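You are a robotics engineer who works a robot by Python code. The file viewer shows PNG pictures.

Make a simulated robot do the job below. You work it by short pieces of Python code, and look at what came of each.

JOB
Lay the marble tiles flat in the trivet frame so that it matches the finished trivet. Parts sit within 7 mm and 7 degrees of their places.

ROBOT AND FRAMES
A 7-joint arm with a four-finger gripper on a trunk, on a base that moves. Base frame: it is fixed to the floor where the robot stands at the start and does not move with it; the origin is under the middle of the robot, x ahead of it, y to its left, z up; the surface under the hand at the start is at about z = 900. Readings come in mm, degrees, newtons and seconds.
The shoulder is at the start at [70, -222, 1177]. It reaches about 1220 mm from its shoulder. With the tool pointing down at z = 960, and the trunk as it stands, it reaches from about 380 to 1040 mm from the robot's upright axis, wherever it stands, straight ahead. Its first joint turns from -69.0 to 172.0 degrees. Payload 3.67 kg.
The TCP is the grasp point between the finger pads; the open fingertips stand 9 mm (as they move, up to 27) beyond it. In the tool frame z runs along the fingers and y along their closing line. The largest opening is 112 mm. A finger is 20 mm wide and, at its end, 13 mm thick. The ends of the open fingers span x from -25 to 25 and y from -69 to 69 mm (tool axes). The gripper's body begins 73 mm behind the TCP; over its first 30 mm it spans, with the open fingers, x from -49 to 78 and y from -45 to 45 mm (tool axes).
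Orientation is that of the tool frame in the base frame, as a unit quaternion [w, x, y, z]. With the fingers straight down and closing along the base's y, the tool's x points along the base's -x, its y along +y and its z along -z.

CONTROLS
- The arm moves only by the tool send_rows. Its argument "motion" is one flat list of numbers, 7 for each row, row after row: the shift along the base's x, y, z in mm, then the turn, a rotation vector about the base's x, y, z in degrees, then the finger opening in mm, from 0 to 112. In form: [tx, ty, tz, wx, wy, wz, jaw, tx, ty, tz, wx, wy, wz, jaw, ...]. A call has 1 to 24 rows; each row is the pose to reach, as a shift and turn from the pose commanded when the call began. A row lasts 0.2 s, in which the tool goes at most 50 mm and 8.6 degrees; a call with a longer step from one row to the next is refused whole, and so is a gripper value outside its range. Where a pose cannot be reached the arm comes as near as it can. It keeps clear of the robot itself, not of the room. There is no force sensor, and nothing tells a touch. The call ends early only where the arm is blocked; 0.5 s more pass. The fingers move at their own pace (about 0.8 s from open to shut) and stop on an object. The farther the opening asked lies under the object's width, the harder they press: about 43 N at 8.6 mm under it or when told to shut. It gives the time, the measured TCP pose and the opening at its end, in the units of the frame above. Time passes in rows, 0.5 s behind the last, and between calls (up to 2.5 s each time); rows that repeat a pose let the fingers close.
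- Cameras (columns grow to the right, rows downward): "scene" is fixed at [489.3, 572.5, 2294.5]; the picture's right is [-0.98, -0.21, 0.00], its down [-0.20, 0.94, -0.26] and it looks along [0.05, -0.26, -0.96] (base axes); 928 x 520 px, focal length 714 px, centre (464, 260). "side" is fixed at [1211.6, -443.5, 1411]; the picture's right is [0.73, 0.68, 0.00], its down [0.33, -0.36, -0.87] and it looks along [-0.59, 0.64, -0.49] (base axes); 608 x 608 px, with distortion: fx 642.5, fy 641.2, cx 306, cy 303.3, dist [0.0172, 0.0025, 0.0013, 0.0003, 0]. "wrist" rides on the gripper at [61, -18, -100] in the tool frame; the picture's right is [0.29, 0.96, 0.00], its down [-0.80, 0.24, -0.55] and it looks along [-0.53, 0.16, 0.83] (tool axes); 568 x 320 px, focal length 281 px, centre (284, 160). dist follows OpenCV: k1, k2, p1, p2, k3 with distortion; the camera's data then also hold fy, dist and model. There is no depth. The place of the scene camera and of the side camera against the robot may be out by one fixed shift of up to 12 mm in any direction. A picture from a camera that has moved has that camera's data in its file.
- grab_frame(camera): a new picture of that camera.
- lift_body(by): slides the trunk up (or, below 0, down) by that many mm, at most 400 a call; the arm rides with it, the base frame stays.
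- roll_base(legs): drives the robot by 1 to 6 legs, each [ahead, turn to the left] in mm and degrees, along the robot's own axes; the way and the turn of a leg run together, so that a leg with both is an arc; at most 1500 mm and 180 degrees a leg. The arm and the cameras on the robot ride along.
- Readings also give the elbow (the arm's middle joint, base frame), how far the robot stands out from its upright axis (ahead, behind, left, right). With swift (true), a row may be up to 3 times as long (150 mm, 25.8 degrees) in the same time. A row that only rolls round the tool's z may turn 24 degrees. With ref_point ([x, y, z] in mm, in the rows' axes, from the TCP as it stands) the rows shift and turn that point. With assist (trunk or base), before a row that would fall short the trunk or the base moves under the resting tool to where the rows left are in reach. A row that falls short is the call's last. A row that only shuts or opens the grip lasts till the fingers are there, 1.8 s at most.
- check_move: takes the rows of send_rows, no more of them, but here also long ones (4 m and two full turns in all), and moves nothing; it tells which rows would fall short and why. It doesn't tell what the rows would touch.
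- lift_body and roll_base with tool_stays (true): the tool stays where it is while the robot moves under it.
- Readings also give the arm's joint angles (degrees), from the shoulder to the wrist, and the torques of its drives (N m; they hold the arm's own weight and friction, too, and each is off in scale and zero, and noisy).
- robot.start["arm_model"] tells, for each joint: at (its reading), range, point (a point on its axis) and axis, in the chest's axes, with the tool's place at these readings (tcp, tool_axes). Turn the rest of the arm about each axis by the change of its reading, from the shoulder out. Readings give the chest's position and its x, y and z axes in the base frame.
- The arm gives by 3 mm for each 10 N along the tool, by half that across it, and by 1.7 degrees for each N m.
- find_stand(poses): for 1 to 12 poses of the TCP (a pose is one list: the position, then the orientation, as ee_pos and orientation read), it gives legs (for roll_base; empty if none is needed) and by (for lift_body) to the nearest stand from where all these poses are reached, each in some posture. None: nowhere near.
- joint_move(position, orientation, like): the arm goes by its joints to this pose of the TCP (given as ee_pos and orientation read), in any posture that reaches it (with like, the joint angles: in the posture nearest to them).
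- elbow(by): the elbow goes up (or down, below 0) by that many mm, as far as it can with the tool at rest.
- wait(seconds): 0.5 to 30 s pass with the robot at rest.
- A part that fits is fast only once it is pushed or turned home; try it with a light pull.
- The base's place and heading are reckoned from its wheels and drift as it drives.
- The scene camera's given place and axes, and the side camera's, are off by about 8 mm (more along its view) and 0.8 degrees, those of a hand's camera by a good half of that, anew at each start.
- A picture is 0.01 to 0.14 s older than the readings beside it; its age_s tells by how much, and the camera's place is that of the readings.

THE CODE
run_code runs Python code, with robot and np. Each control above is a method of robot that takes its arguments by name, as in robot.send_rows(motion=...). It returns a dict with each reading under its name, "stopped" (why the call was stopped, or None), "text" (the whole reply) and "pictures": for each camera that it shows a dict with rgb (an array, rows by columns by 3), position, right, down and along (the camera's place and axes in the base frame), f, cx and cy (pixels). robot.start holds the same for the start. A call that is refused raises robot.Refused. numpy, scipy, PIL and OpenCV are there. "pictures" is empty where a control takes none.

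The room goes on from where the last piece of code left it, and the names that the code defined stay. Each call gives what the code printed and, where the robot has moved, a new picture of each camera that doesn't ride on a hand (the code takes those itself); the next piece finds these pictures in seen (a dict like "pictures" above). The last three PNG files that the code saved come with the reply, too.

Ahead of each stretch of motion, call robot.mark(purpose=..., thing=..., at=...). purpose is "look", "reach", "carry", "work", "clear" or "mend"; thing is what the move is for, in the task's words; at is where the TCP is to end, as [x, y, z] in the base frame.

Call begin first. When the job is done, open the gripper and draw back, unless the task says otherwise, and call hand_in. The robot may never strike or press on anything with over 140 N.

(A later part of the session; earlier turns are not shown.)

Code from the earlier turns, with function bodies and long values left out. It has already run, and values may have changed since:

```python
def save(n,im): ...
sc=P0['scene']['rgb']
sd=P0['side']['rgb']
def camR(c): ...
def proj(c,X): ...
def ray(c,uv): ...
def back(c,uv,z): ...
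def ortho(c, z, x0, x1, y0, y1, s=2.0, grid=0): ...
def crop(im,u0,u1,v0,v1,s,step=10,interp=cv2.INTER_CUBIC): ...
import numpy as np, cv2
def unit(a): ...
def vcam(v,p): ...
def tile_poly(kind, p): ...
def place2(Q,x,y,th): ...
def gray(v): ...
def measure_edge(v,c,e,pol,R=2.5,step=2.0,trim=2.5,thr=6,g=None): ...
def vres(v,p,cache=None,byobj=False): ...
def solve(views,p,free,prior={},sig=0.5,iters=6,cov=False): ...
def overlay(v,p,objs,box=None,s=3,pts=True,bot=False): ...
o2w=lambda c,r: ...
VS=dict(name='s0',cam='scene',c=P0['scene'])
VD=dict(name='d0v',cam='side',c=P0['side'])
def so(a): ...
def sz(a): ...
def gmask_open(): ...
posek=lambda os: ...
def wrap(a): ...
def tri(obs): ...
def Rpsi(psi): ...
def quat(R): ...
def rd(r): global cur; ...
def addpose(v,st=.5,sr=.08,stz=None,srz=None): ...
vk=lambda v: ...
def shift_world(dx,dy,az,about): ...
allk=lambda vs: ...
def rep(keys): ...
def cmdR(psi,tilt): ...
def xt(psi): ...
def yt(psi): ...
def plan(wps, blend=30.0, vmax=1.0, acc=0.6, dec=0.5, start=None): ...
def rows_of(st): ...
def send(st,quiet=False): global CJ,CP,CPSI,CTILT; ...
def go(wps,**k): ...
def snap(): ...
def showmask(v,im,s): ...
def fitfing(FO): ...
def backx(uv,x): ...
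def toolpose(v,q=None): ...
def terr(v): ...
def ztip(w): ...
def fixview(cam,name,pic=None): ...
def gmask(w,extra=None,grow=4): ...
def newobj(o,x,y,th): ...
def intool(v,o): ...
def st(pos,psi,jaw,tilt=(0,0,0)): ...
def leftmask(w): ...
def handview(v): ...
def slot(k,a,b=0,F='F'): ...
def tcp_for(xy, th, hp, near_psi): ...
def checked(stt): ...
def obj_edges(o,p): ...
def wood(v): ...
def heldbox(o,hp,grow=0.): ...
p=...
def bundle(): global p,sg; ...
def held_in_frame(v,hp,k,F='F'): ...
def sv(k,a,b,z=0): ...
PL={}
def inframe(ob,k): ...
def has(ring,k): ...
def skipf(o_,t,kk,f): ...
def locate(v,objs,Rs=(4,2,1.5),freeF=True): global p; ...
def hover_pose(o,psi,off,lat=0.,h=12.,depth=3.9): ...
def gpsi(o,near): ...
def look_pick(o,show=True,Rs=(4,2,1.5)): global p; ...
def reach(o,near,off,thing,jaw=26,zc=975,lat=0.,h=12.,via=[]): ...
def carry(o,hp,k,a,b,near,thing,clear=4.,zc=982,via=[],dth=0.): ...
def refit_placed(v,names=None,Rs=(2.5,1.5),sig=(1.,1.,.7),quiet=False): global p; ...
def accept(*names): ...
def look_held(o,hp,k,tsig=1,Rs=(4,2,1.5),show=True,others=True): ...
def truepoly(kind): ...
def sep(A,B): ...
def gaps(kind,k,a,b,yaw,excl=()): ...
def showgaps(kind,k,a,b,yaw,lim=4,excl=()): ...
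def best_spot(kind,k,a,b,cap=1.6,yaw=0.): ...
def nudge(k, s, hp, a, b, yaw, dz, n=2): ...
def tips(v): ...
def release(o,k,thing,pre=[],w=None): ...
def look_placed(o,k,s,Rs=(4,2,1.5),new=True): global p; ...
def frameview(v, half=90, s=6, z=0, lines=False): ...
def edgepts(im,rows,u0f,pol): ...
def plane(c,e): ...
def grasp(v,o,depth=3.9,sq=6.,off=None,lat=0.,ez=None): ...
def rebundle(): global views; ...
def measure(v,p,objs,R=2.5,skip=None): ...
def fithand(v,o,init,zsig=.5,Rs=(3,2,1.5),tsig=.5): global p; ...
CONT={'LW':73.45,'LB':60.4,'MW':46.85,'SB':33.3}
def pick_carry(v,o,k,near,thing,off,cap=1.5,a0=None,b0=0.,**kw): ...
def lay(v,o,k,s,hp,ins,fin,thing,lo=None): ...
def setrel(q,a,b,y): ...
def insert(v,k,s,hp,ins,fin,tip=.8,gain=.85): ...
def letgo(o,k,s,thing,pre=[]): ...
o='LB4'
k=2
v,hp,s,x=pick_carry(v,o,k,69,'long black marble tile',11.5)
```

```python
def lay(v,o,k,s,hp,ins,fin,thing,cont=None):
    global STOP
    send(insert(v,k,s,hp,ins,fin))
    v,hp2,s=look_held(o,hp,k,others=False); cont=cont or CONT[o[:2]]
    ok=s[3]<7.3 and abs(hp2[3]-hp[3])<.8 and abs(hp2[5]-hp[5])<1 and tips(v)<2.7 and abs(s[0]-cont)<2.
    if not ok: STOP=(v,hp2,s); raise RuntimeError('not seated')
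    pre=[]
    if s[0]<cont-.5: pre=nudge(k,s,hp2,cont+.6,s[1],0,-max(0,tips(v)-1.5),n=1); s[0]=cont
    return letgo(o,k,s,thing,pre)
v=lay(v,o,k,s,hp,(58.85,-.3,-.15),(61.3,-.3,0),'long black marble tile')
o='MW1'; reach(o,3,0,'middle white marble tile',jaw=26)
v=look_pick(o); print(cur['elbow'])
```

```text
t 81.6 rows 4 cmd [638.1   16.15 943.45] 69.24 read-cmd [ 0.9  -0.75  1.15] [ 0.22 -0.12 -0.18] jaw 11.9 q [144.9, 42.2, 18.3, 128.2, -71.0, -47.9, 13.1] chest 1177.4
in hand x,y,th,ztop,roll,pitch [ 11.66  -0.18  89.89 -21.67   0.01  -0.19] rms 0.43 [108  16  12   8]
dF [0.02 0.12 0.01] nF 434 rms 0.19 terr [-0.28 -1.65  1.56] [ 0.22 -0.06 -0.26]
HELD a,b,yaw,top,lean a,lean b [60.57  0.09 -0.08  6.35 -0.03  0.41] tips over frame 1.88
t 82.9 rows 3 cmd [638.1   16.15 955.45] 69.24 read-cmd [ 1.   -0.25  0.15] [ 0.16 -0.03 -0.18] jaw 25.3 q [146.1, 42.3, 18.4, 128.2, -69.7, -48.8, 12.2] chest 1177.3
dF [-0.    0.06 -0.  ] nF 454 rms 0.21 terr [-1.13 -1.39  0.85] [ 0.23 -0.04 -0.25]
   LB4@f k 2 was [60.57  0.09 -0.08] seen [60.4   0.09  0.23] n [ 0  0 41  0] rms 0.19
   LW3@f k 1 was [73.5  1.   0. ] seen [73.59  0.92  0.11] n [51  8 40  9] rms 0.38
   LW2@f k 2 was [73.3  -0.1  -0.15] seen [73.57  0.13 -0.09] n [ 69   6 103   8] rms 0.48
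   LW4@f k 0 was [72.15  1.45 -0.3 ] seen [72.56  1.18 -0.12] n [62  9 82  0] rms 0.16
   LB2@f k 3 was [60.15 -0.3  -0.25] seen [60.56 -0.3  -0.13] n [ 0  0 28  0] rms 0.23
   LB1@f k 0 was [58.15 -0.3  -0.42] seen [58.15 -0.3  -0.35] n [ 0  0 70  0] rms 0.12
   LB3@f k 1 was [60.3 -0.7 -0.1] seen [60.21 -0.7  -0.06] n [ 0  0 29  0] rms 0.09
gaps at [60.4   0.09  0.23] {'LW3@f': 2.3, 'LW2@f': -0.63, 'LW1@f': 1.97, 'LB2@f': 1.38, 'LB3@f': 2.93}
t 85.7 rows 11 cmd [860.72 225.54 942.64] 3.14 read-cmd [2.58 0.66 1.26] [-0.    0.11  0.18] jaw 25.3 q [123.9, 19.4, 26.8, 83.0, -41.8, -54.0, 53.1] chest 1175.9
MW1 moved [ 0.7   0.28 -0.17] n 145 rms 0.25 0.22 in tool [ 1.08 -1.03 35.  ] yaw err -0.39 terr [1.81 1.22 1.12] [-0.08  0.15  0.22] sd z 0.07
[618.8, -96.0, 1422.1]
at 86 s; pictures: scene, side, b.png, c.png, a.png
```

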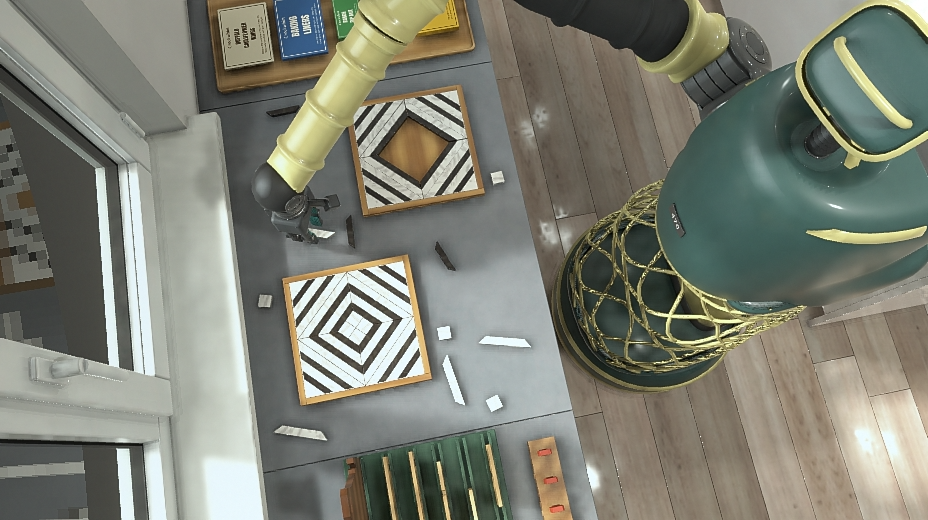

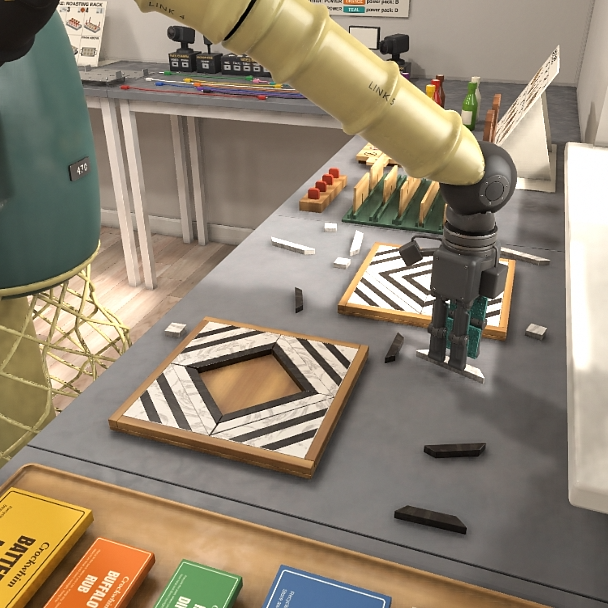

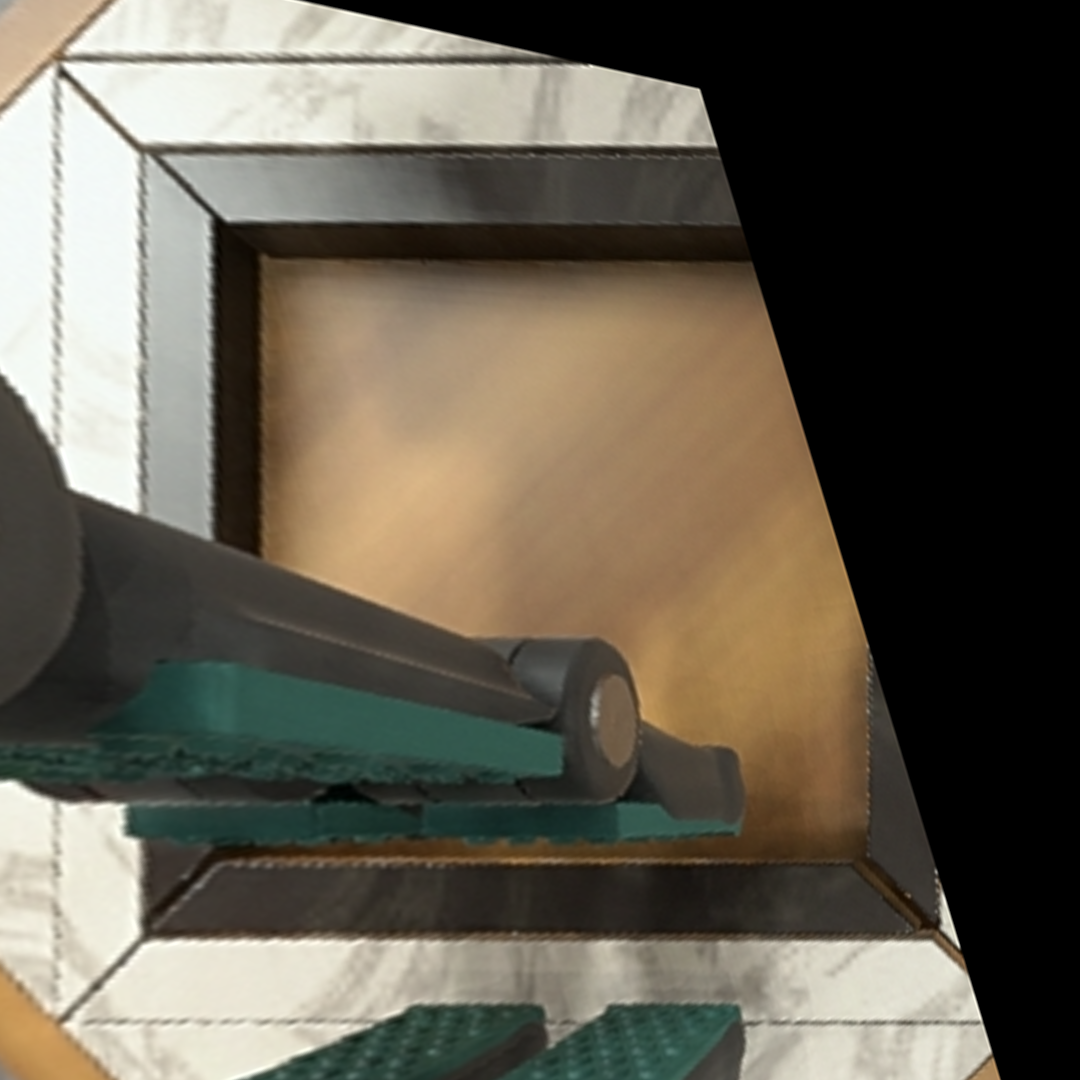

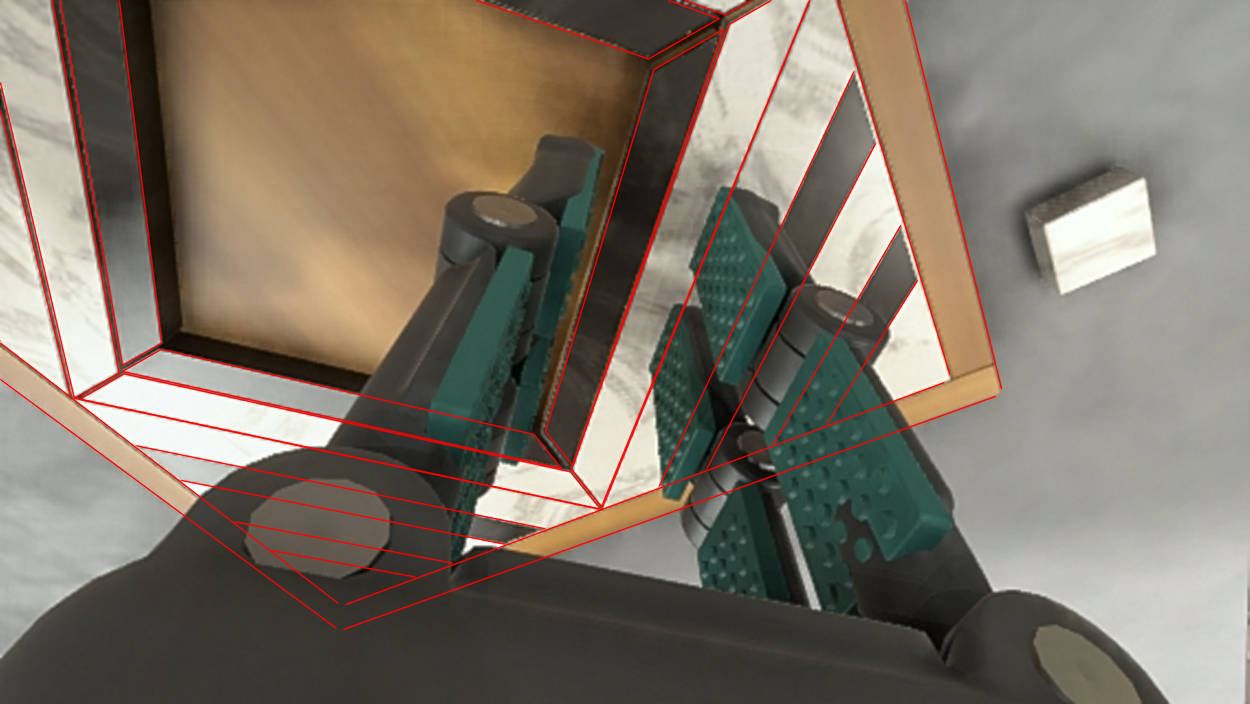

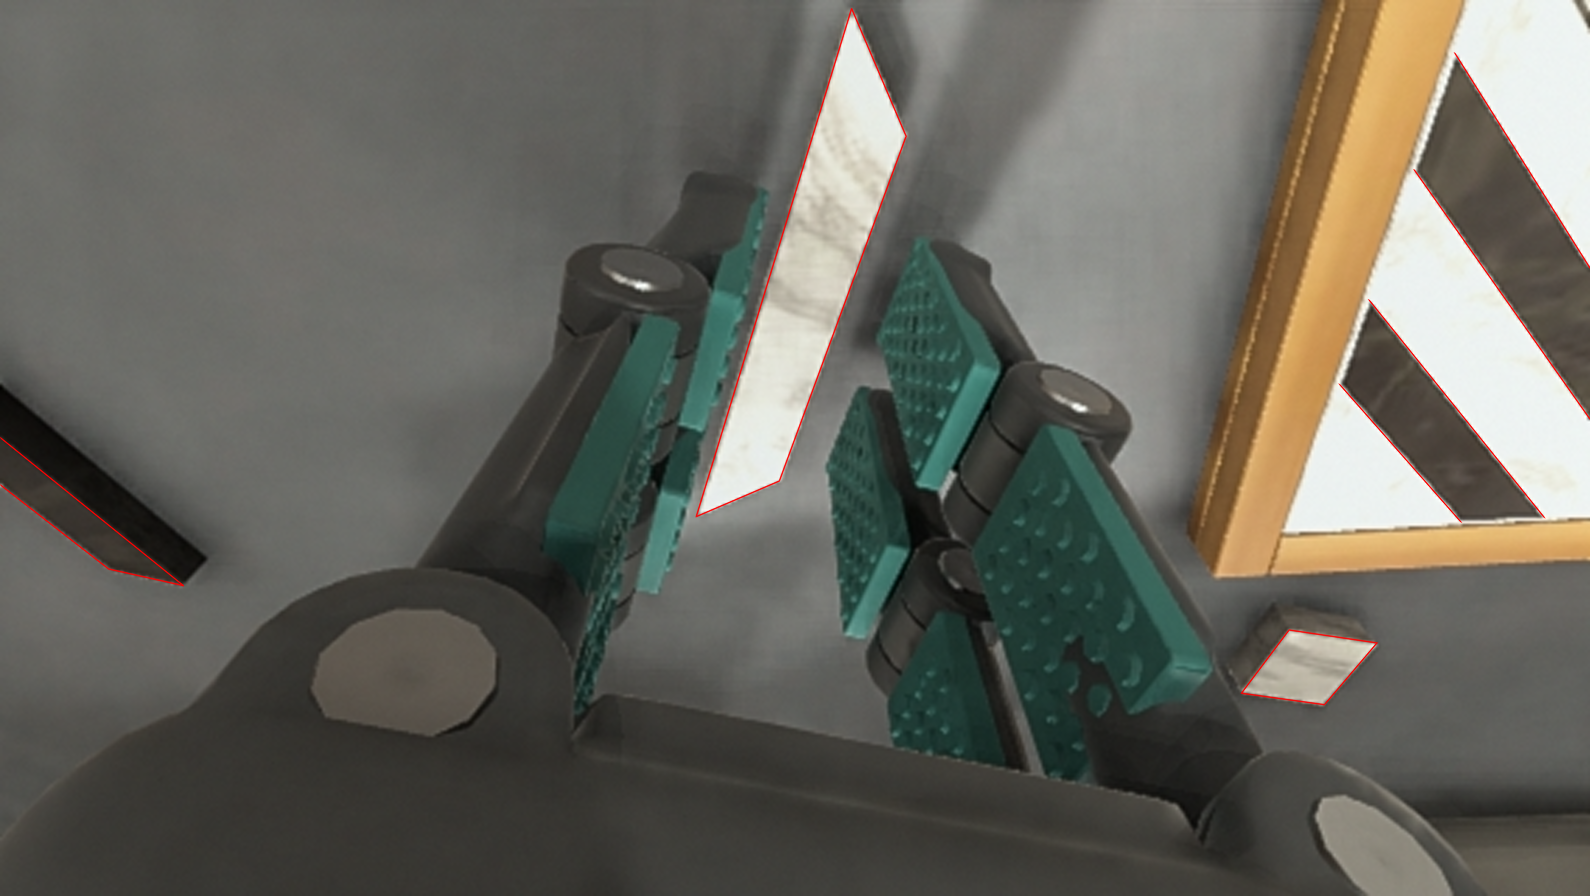

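```python
setrel('LB4@f',59.8,.1,0); setrel('LW2@f',73.4,0,-.1); setrel('LB2@f',60.3,-.3,-.1)
k=0; v,hp,s,x=pick_carry(v,o,k,69,'middle white marble tile',0,a0=42.5,cap=1.6)
```

```text
gaps at [42.05 -0.01 -0.01] {'LB2@f': 2.72, 'LB1@f': 2.1, 'LB3@f': 2.57}
t 87.2 rows 4 cmd [859.7  224.45 929.92] 2.75 read-cmd [ 1.3  -0.25  1.48] [0.   0.   0.12] jaw 15.2 q [123.3, 19.2, 26.2, 83.4, -41.8, -52.8, 53.7] chest 1175.9
t 90.3 rows 13 cmd [738.   -11.17 951.84] 68.96 read-cmd [-0.6  -0.83 -0.34] [ 0.16 -0.03  0.11] jaw 15.2 q [142.1, 47.2, 19.7, 116.3, -67.5, -54.3, 0.0] chest 1176.2
in hand x,y,th,ztop,roll,pitch [  0.95  -0.34 -90.13 -22.38  -0.02  -0.38] rms 0.33 [ 8  7 63 23]
dF [-0.42  0.03  0.03] nF 846 rms 0.3 terr [-1.08 -0.93  0.08] [ 0.14 -0.01  0.02]
HELD a,b,yaw,top,lean a,lean b [41.61 -0.08 -0.11 12.51  0.02 -0.52] tips over frame 8.51
   LW3@f k 1 was [73.5  1.   0. ] seen [73.28  1.   -0.01] n [15  0 12  0] rms 0.16
   LW2@f k 2 was [73.4 -0.  -0.1] seen [73.42 -0.06 -0.12] n [80 10 85  0] rms 0.36
   LW4@f k 0 was [72.15  1.45 -0.3 ] seen [72.07  1.45 -0.23] n [42  0 33  0] rms 0.42
   LW1@f k 3 was [73.44  0.04 -0.04] seen [73.77  0.26 -0.21] n [24  0 70 10] rms 0.39
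   LB2@f k 3 was [60.3 -0.3 -0.1] seen [59.98 -0.3  -0.26] n [ 0  0 68  0] rms 0.15
   LB1@f k 0 was [58.15 -0.3  -0.42] seen [58.14 -0.3  -0.52] n [ 0  0 29  0] rms 0.19
   LB4@f k 2 was [59.8  0.1  0. ] seen [59.77  0.1  -0.07] n [ 0  0 62  0] rms 0.05
gaps at [41.61 -0.08 -0.11] {'LB2@f': 2.64, 'LB1@f': 2.63, 'LB3@f': 2.65}
at 90 s; pictures: scene, side, a.png, b.png
```

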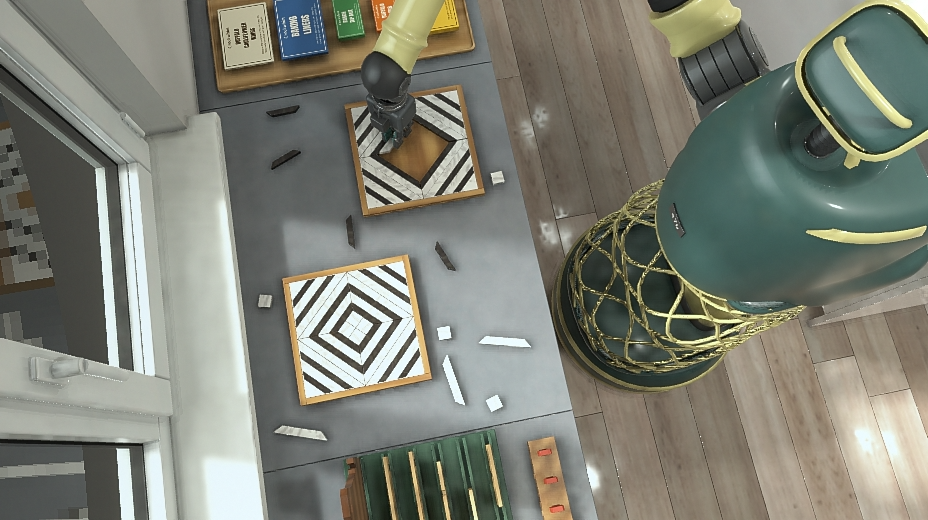

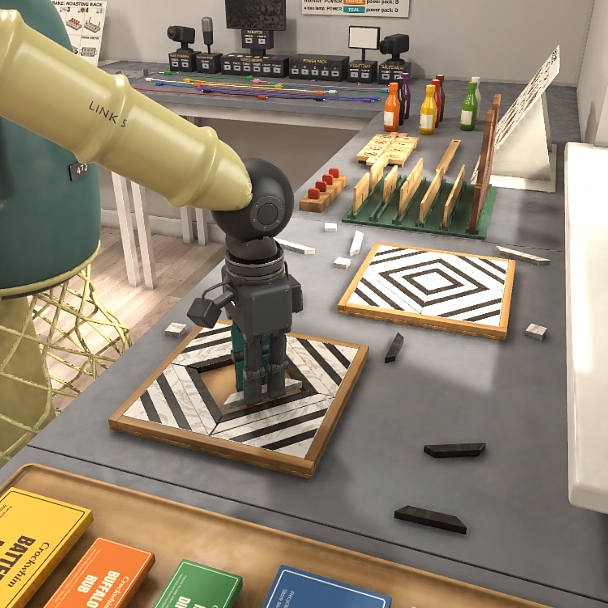

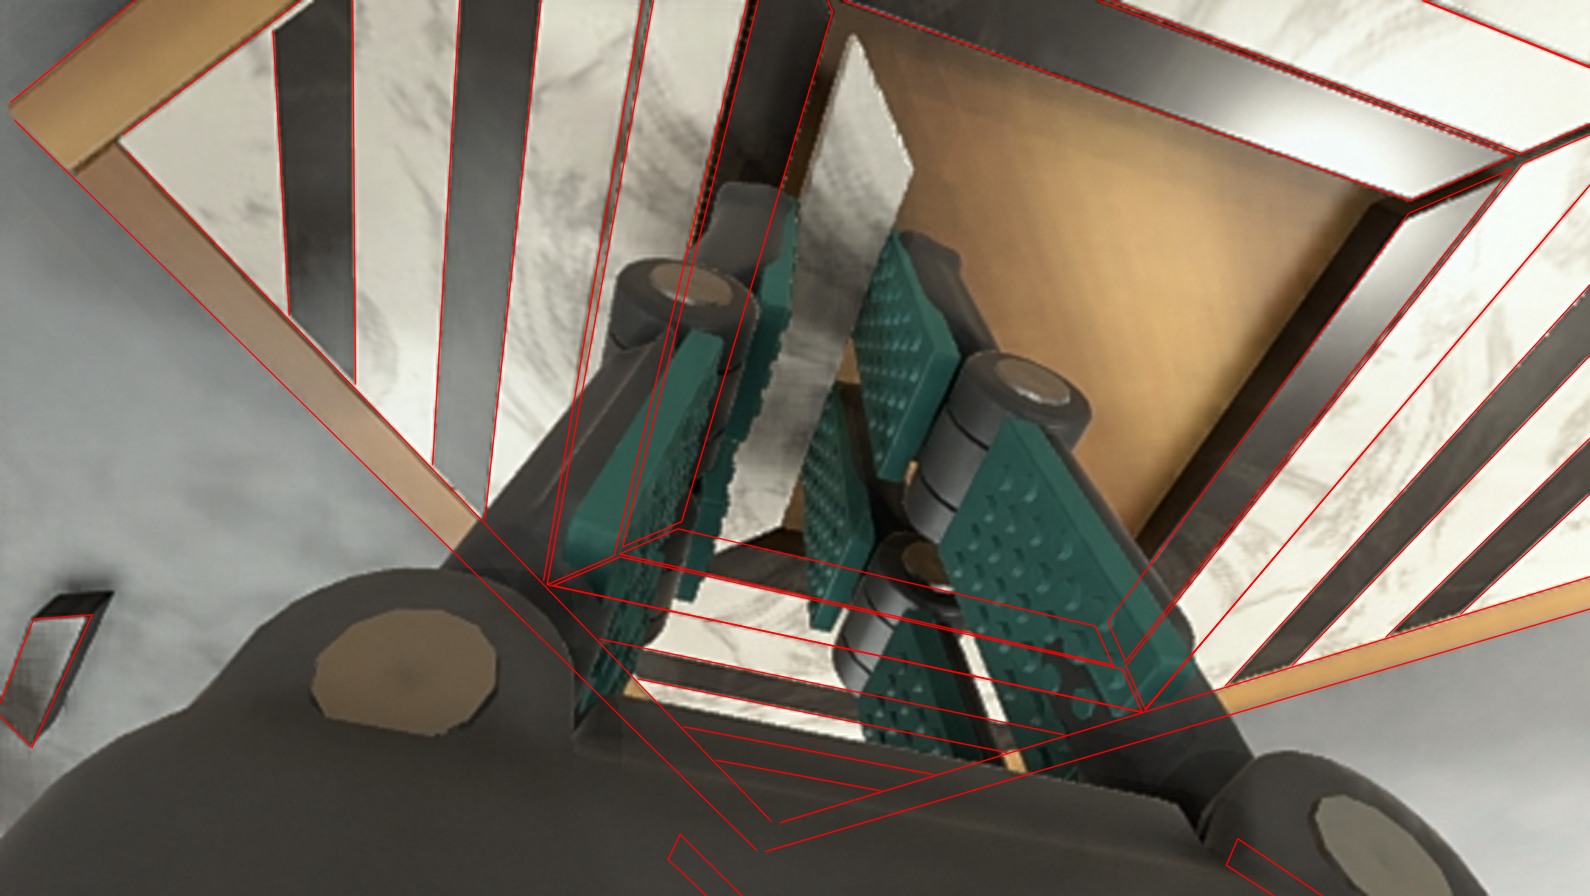

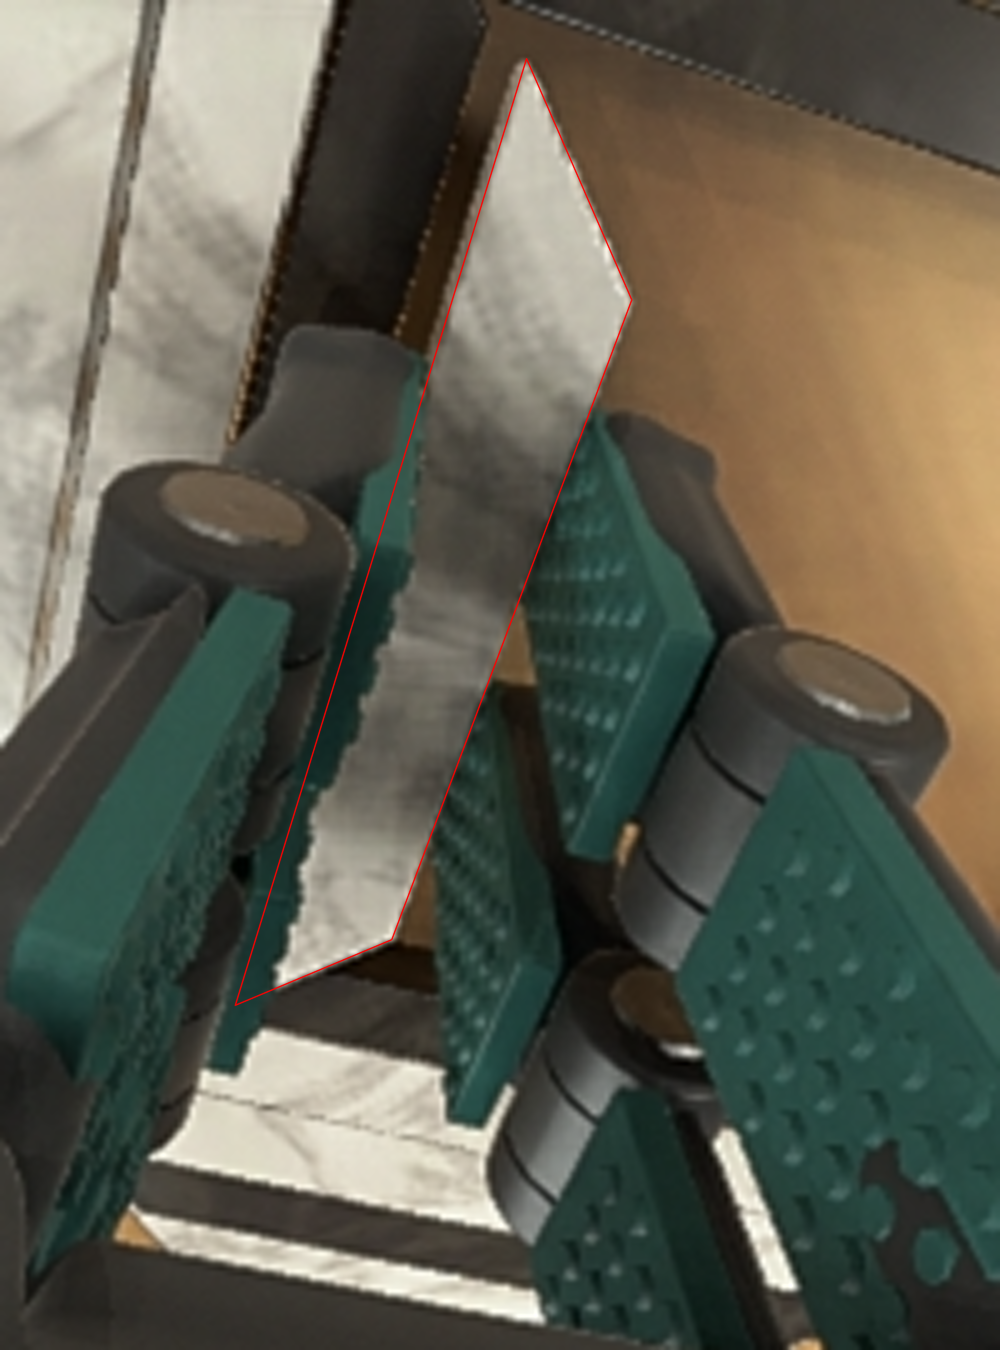

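```python
CONT['MW']=46.7; CONT['SB']=33.0
v=lay(v,o,k,s,hp,(42.3,0,0),(48.2,0,0),'middle white marble tile')
save('a.png',np.hstack([crop(sc,250,450,400,520,5,20)[:600],crop(sd,430,590,40,280,2.5,20)[:600]]))
```

```text
t 91.7 rows 6 cmd [744.17 -13.46 944.13] 69.07 read-cmd [-0.37  0.36  0.57] [ 0.25  0.04 -0.  ] jaw 15.2 q [141.1, 47.4, 19.9, 115.5, -67.7, -54.2, -0.6] chest 1175.9
in hand x,y,th,ztop,roll,pitch [  1.01  -0.31 -90.15 -22.5   -0.03  -0.43] rms 0.41 [25  7 64 23]
dF [-0.47  0.02  0.02] nF 777 rms 0.3 terr [-1.78  0.05  1.2 ] [ 0.19  0.06 -0.09]
HELD a,b,yaw,top,lean a,lean b [47.14  0.74 -0.13  5.8   0.1  -0.59] tips over frame 1.92
t 93.1 rows 3 cmd [744.17 -13.46 956.13] 69.07 read-cmd [ 1.43 -0.74 -0.43] [ 0.12  0.22 -0.16] jaw 28.9 q [142.2, 47.5, 19.9, 115.4, -66.8, -55.2, -1.2] chest 1177.0
dF [-0.33  0.02  0.01] nF 792 rms 0.27 terr [-0.67 -0.67  0.97] [ 0.24  0.12 -0.09]
   MW1@f k 0 was [47.14  0.74 -0.13] seen [45.13  1.22 -0.67] n [88 13 60 20] rms 0.28
   LW3@f k 1 was [73.5  1.   0. ] seen [73.26  1.    0.01] n [29  0 27  0] rms 0.18
   LW2@f k 2 was [73.4 -0.  -0.1] seen [73.42 -0.02 -0.14] n [75  8 83  0] rms 0.35
   LW4@f k 0 was [72.15  1.45 -0.3 ] seen [73.1   1.45  0.1 ] n [30  0 29  0] rms 0.2
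   LW1@f k 3 was [73.44  0.04 -0.04] seen [73.76  0.24 -0.16] n [25  0 70  8] rms 0.4
   LB2@f k 3 was [60.3 -0.3 -0.1] seen [59.96 -0.3  -0.24] n [ 0  0 72  0] rms 0.17
   LB3@f k 1 was [60.3 -0.7 -0.1] seen [60.33 -0.7  -0.07] n [ 0  0 16  0] rms 0.1
   LB4@f k 2 was [59.8  0.1  0. ] seen [59.78  0.1  -0.07] n [ 0  0 59  0] rms 0.04
gaps at [45.13  1.22 -0.67] {'LB2@f': 3.88, 'LB1@f': -0.83, 'LB3@f': 1.42}
at 93 s; pictures: scene, side, b.png, c.png, a.png
```

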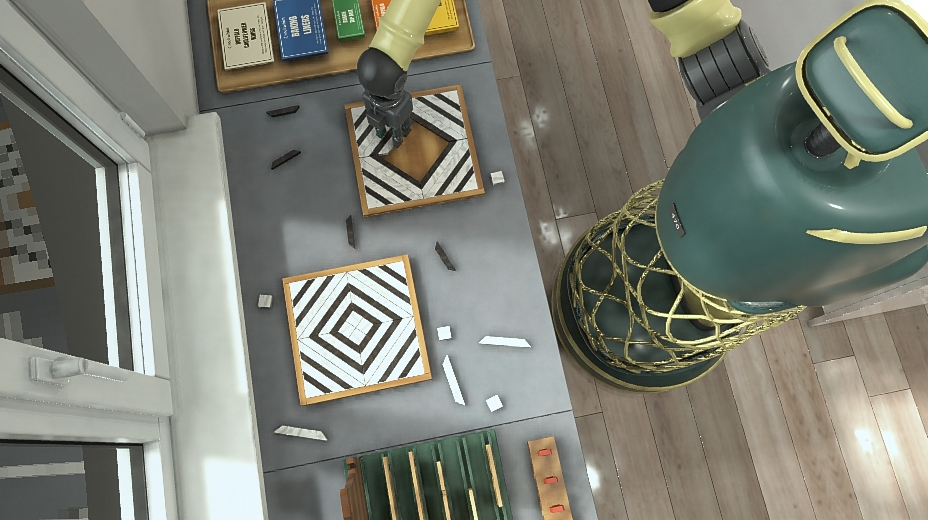

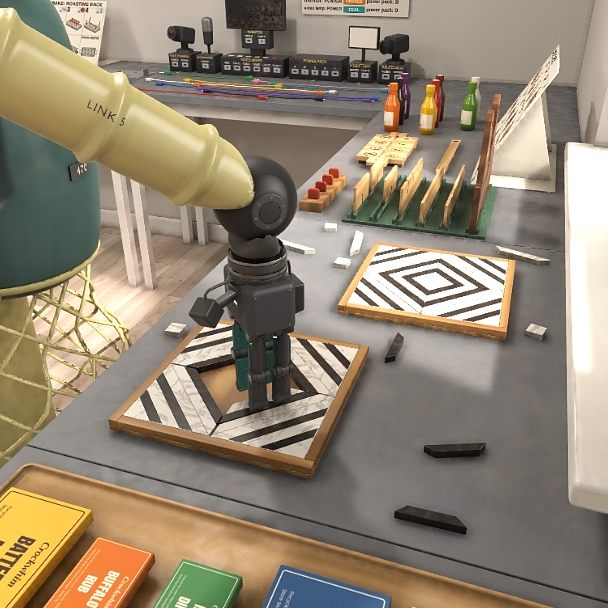

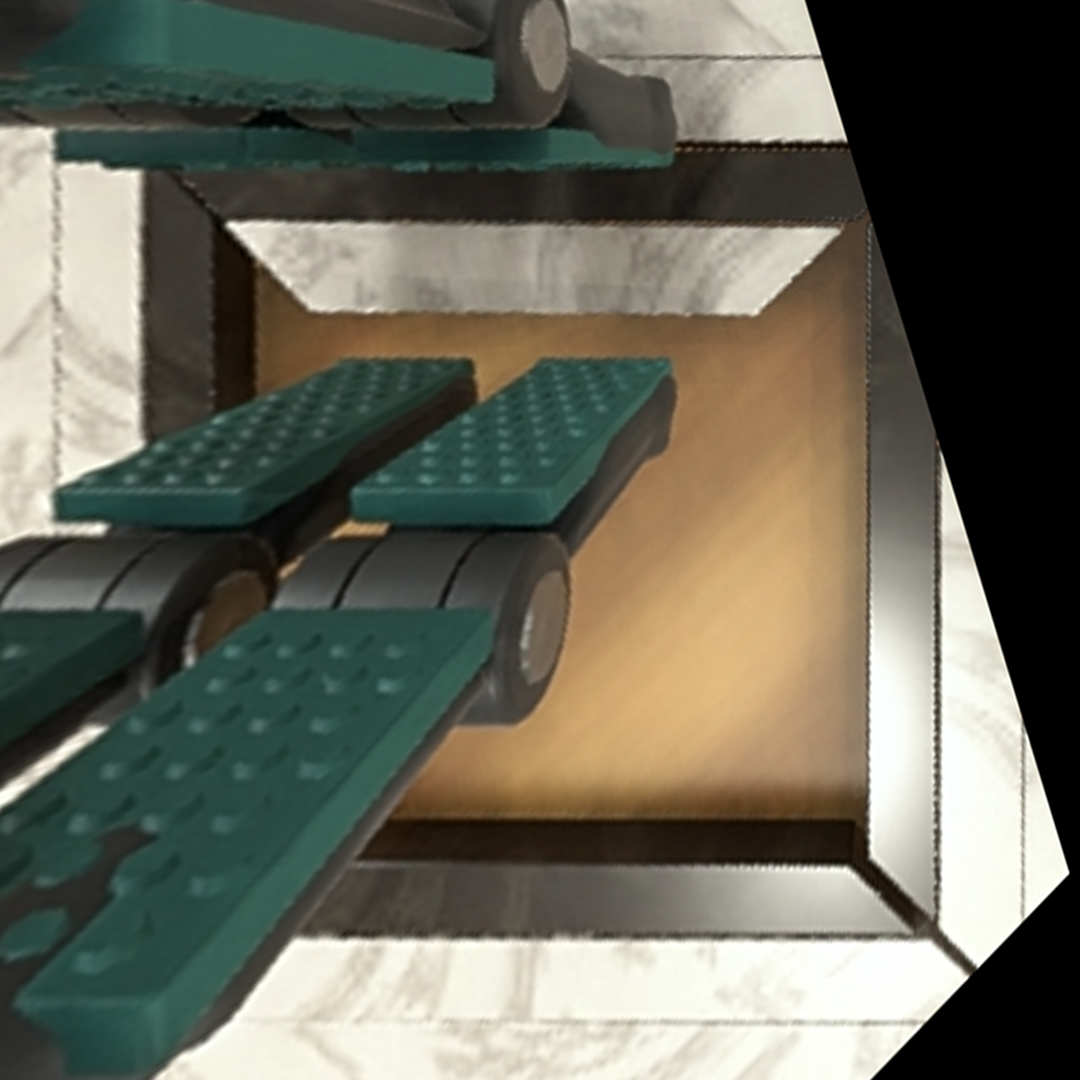

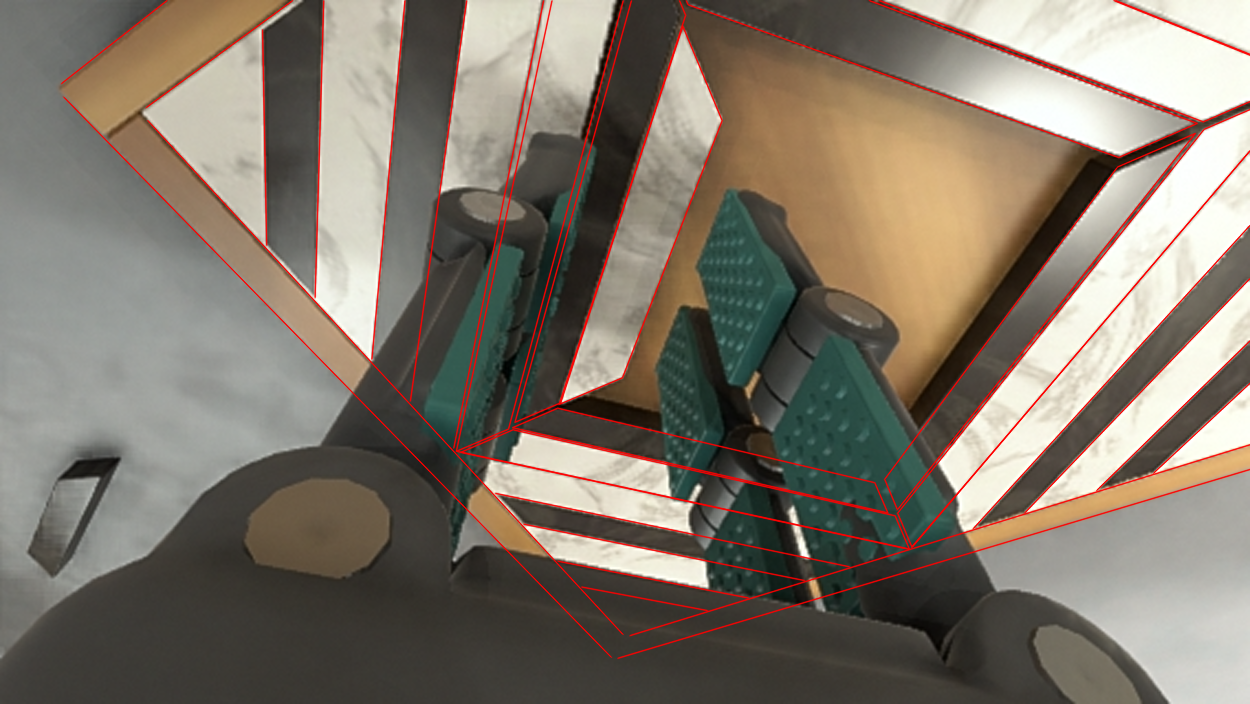

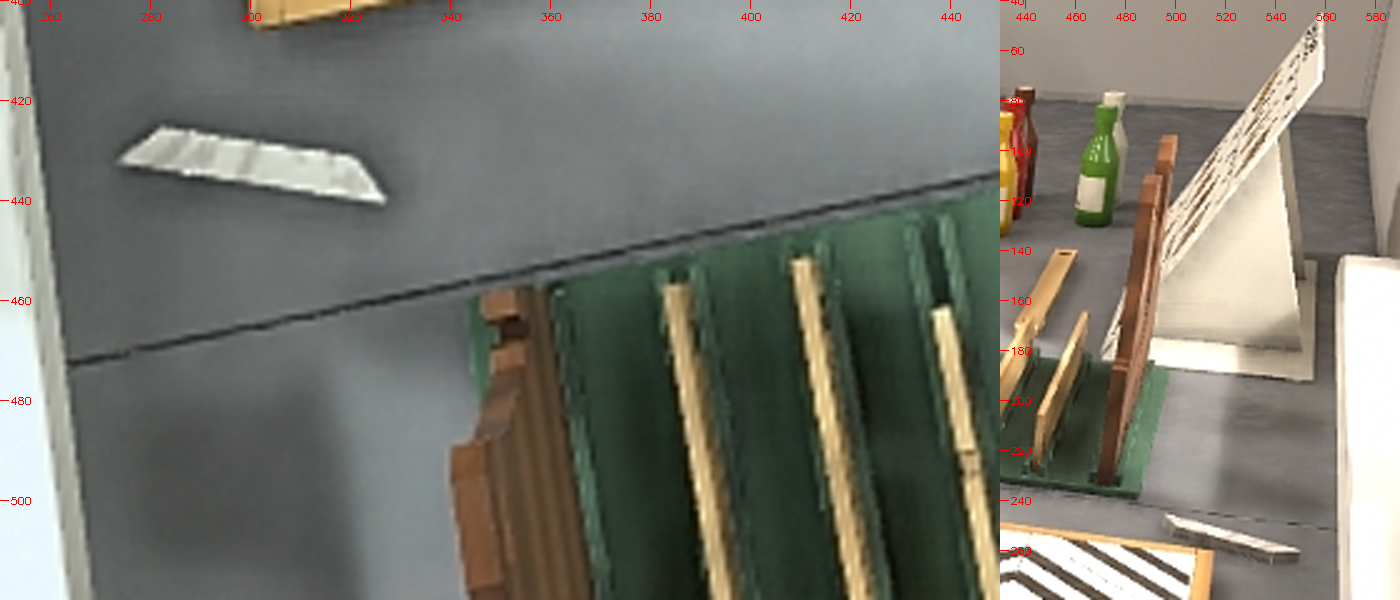

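```python
setrel('LB1@f',59.5,-.3,-.4); setrel('LW4@f',73.1,1.45,0)
cs,cd=vcam(VS,p),vcam(VD,p)
print('near low top',tri([(cs,(350,461)),(cd,(477.5,185))]))
print('near high top',tri([(cs,(343.5,489.5)),(cd,(490,111))]))
print('base corner',tri([(cs,(343.5,459.5)),(cd,(485.5,238))]))
print('slat top',tri([(cs,(385,457)),(cd,(446,207))]))
for q in('MW2','MW3','MW4','SQ3','SQ1'): print(q,np.array([p[k_] for k_ in posek([q])]))
save('a.png',crop(seen['side']['rgb'],330,520,150,290,7))
```

```text
near low top (array([ 651.72,  633.41, 1006.21]), [array([ 0.35, -0.11]), array([ 0.35, -0.02])])
near high top (array([ 634.8 ,  671.9 , 1133.55]), [array([-0.53,  0.16]), array([-0.47,  0.05])])
base corner (array([679.14, 638.46, 904.43]), [array([-0.5 ,  0.15]), array([-0.51,  0.02])])
slat top (array([599.86, 615.49, 954.05]), [array([-0.13,  0.05]), array([-0.13,  0.  ])])
MW2 [767.96 608.2   94.35]
MW3 [ 512.07  452.79 -147.34]
MW4 [430.25 355.45  98.37]
SQ3 [425.43 475.21 -51.59]
SQ1 [906.69 381.79 -80.58]
at 93 s; pictures: a.png
```

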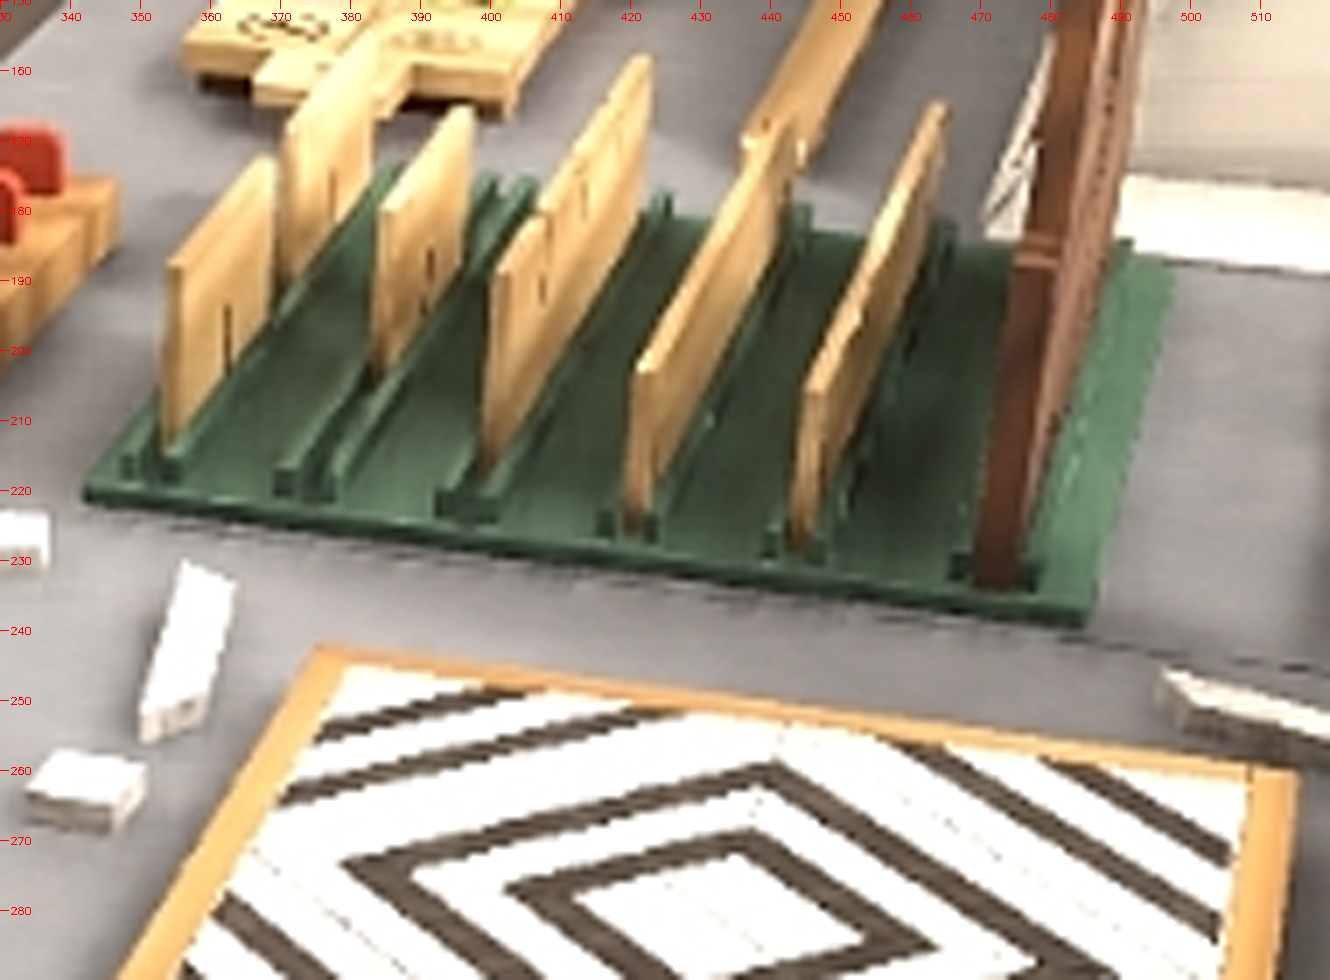

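```python
o='MW2'; reach(o,4,1,'middle white marble tile',jaw=26,h=14)
v=look_pick(o); print(cur['elbow'])
```

```text
t 96.8 rows 16 cmd [766.96 608.32 944.64] 4.35 read-cmd [ 1.34 -0.72  2.06] [-0.12  0.22  0.23] jaw 26.5 q [103.6, -14.5, 36.5, 34.0, -33.5, -74.8, 57.1] chest 1178.8
MW2 moved [0.53 0.1  0.06] n 180 rms 0.47 0.36 in tool [-1.37  0.15 38.21] yaw err -0.21 terr [ 0.21 -0.17  2.34] [-0.17  0.07  0.27] sd z 0.2
[522.6, 204.0, 1264.9]
at 97 s; pictures: scene, side, a.png
```

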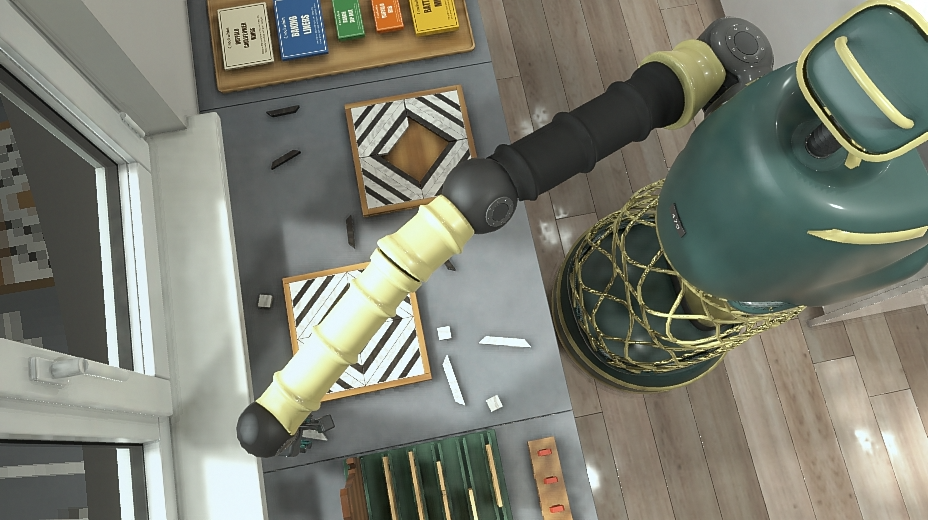

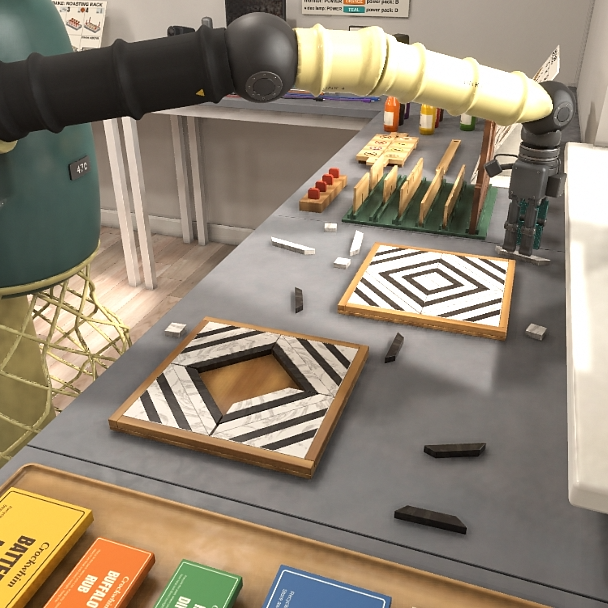

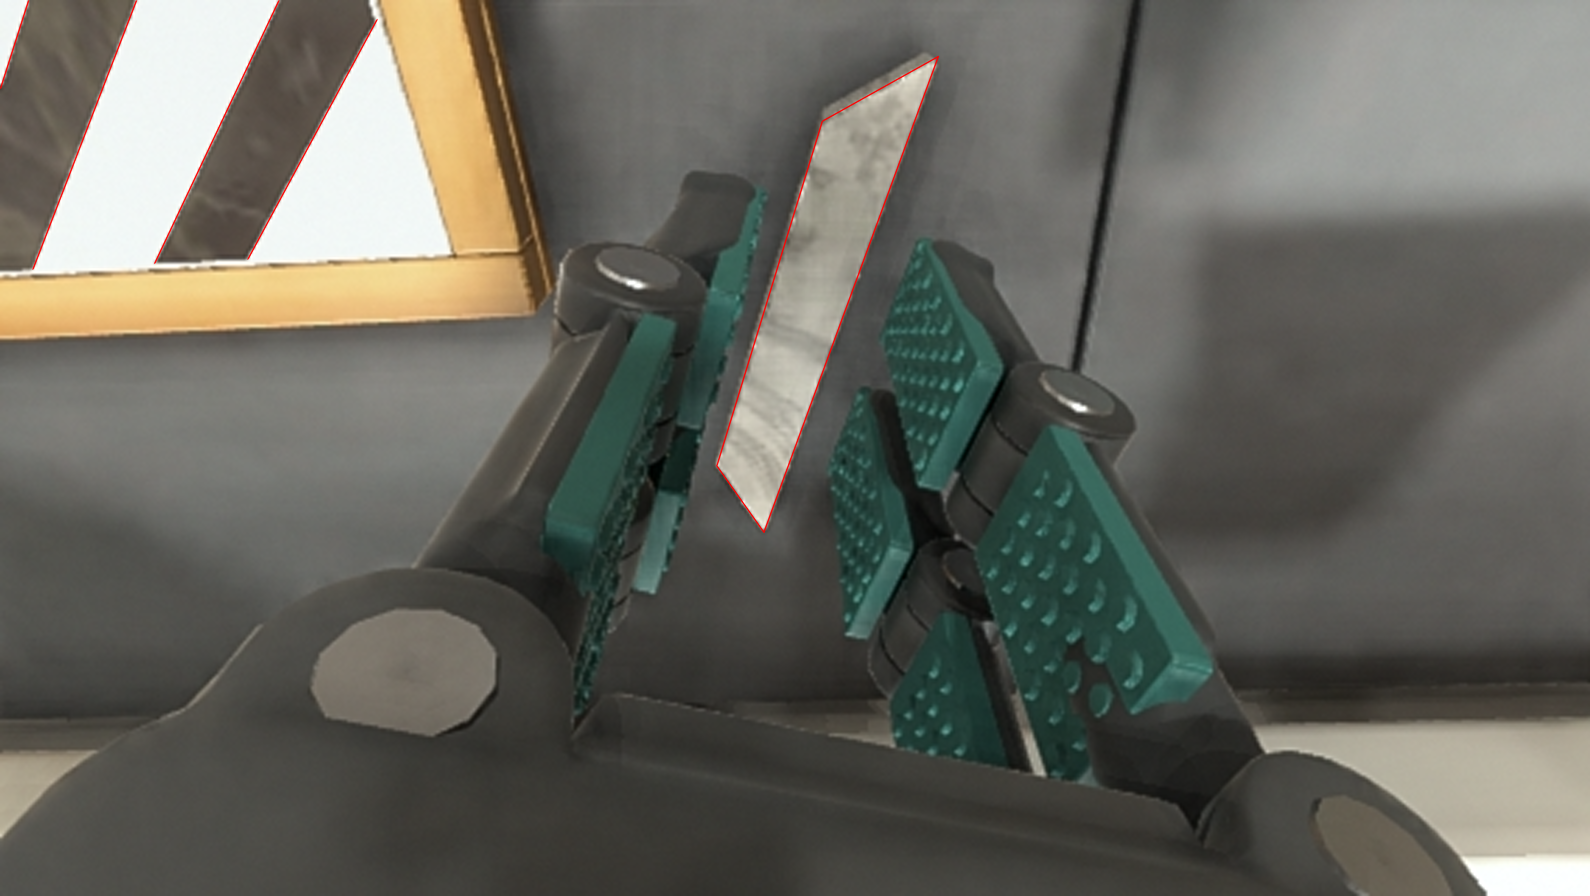

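```python
k=1; v,hp,s,x=pick_carry(v,o,k,-21,'middle white marble tile',1,a0=45,cap=1.6)
```

```text
gaps at [45.54  1.03 -0.1 ] {'LB1@f': 3.23, 'LB3@f': 1.13, 'LB4@f': 1.13, 'MW1@f': 1.08}
t 99.1 rows 4 cmd [767.32 608.5  928.7 ] 4.14 read-cmd [-0.12 -0.2   1.3 ] [-0.12  0.11  0.1 ] jaw 15.6 q [102.7, -14.6, 35.9, 34.0, -33.4, -73.6, 57.5] chest 1178.8
t 103.2 rows 17 cmd [713.22  47.17 951.84] -21.04 read-cmd [ 0.08  2.03 -0.54] [ 0.11 -0.02 -0.05] jaw 15.6 q [144.5, 25.1, 8.8, 117.0, -45.7, -36.9, 81.1] chest 1177.4
in hand x,y,th,ztop,roll,pitch [  1.28  -0.11  89.89 -22.11   0.01  -0.2 ] rms 0.3 [94 22  4  6]
dF [ 0.08  0.11 -0.01] nF 577 rms 0.26 terr [-0.16  0.33 -0.4 ] [-0.01 -0.17  0.  ]
HELD a,b,yaw,top,lean a,lean b [45.88  1.03 -0.1  12.3  -0.06  0.36] tips over frame 8.0
   LW3@f k 1 was [73.5  1.   0. ] seen [73.4   1.    0.08] n [56  0 43  0] rms 0.4
   LW4@f k 0 was [73.1   1.45  0.  ] seen [73.01  1.84  0.08] n [50  0 40  8] rms 0.25
   LW1@f k 3 was [73.44  0.04 -0.04] seen [73.42 -0.16  0.22] n [85  9 80  0] rms 0.33
   LB2@f k 3 was [60.3 -0.3 -0.1] seen [60.1  -0.3  -0.07] n [ 0  0 69  0] rms 0.11
   MW1@f k 0 was [45.13  1.22 -0.67] seen [45.08  1.49 -0.74] n [24  0 19 12] rms 0.21
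gaps at [45.88  1.03 -0.1 ] {'LB1@f': 3.23, 'LB3@f': 0.79, 'LB4@f': 1.13, 'MW1@f': 1.32}
at 103 s; pictures: scene, side, a.png, b.png
```

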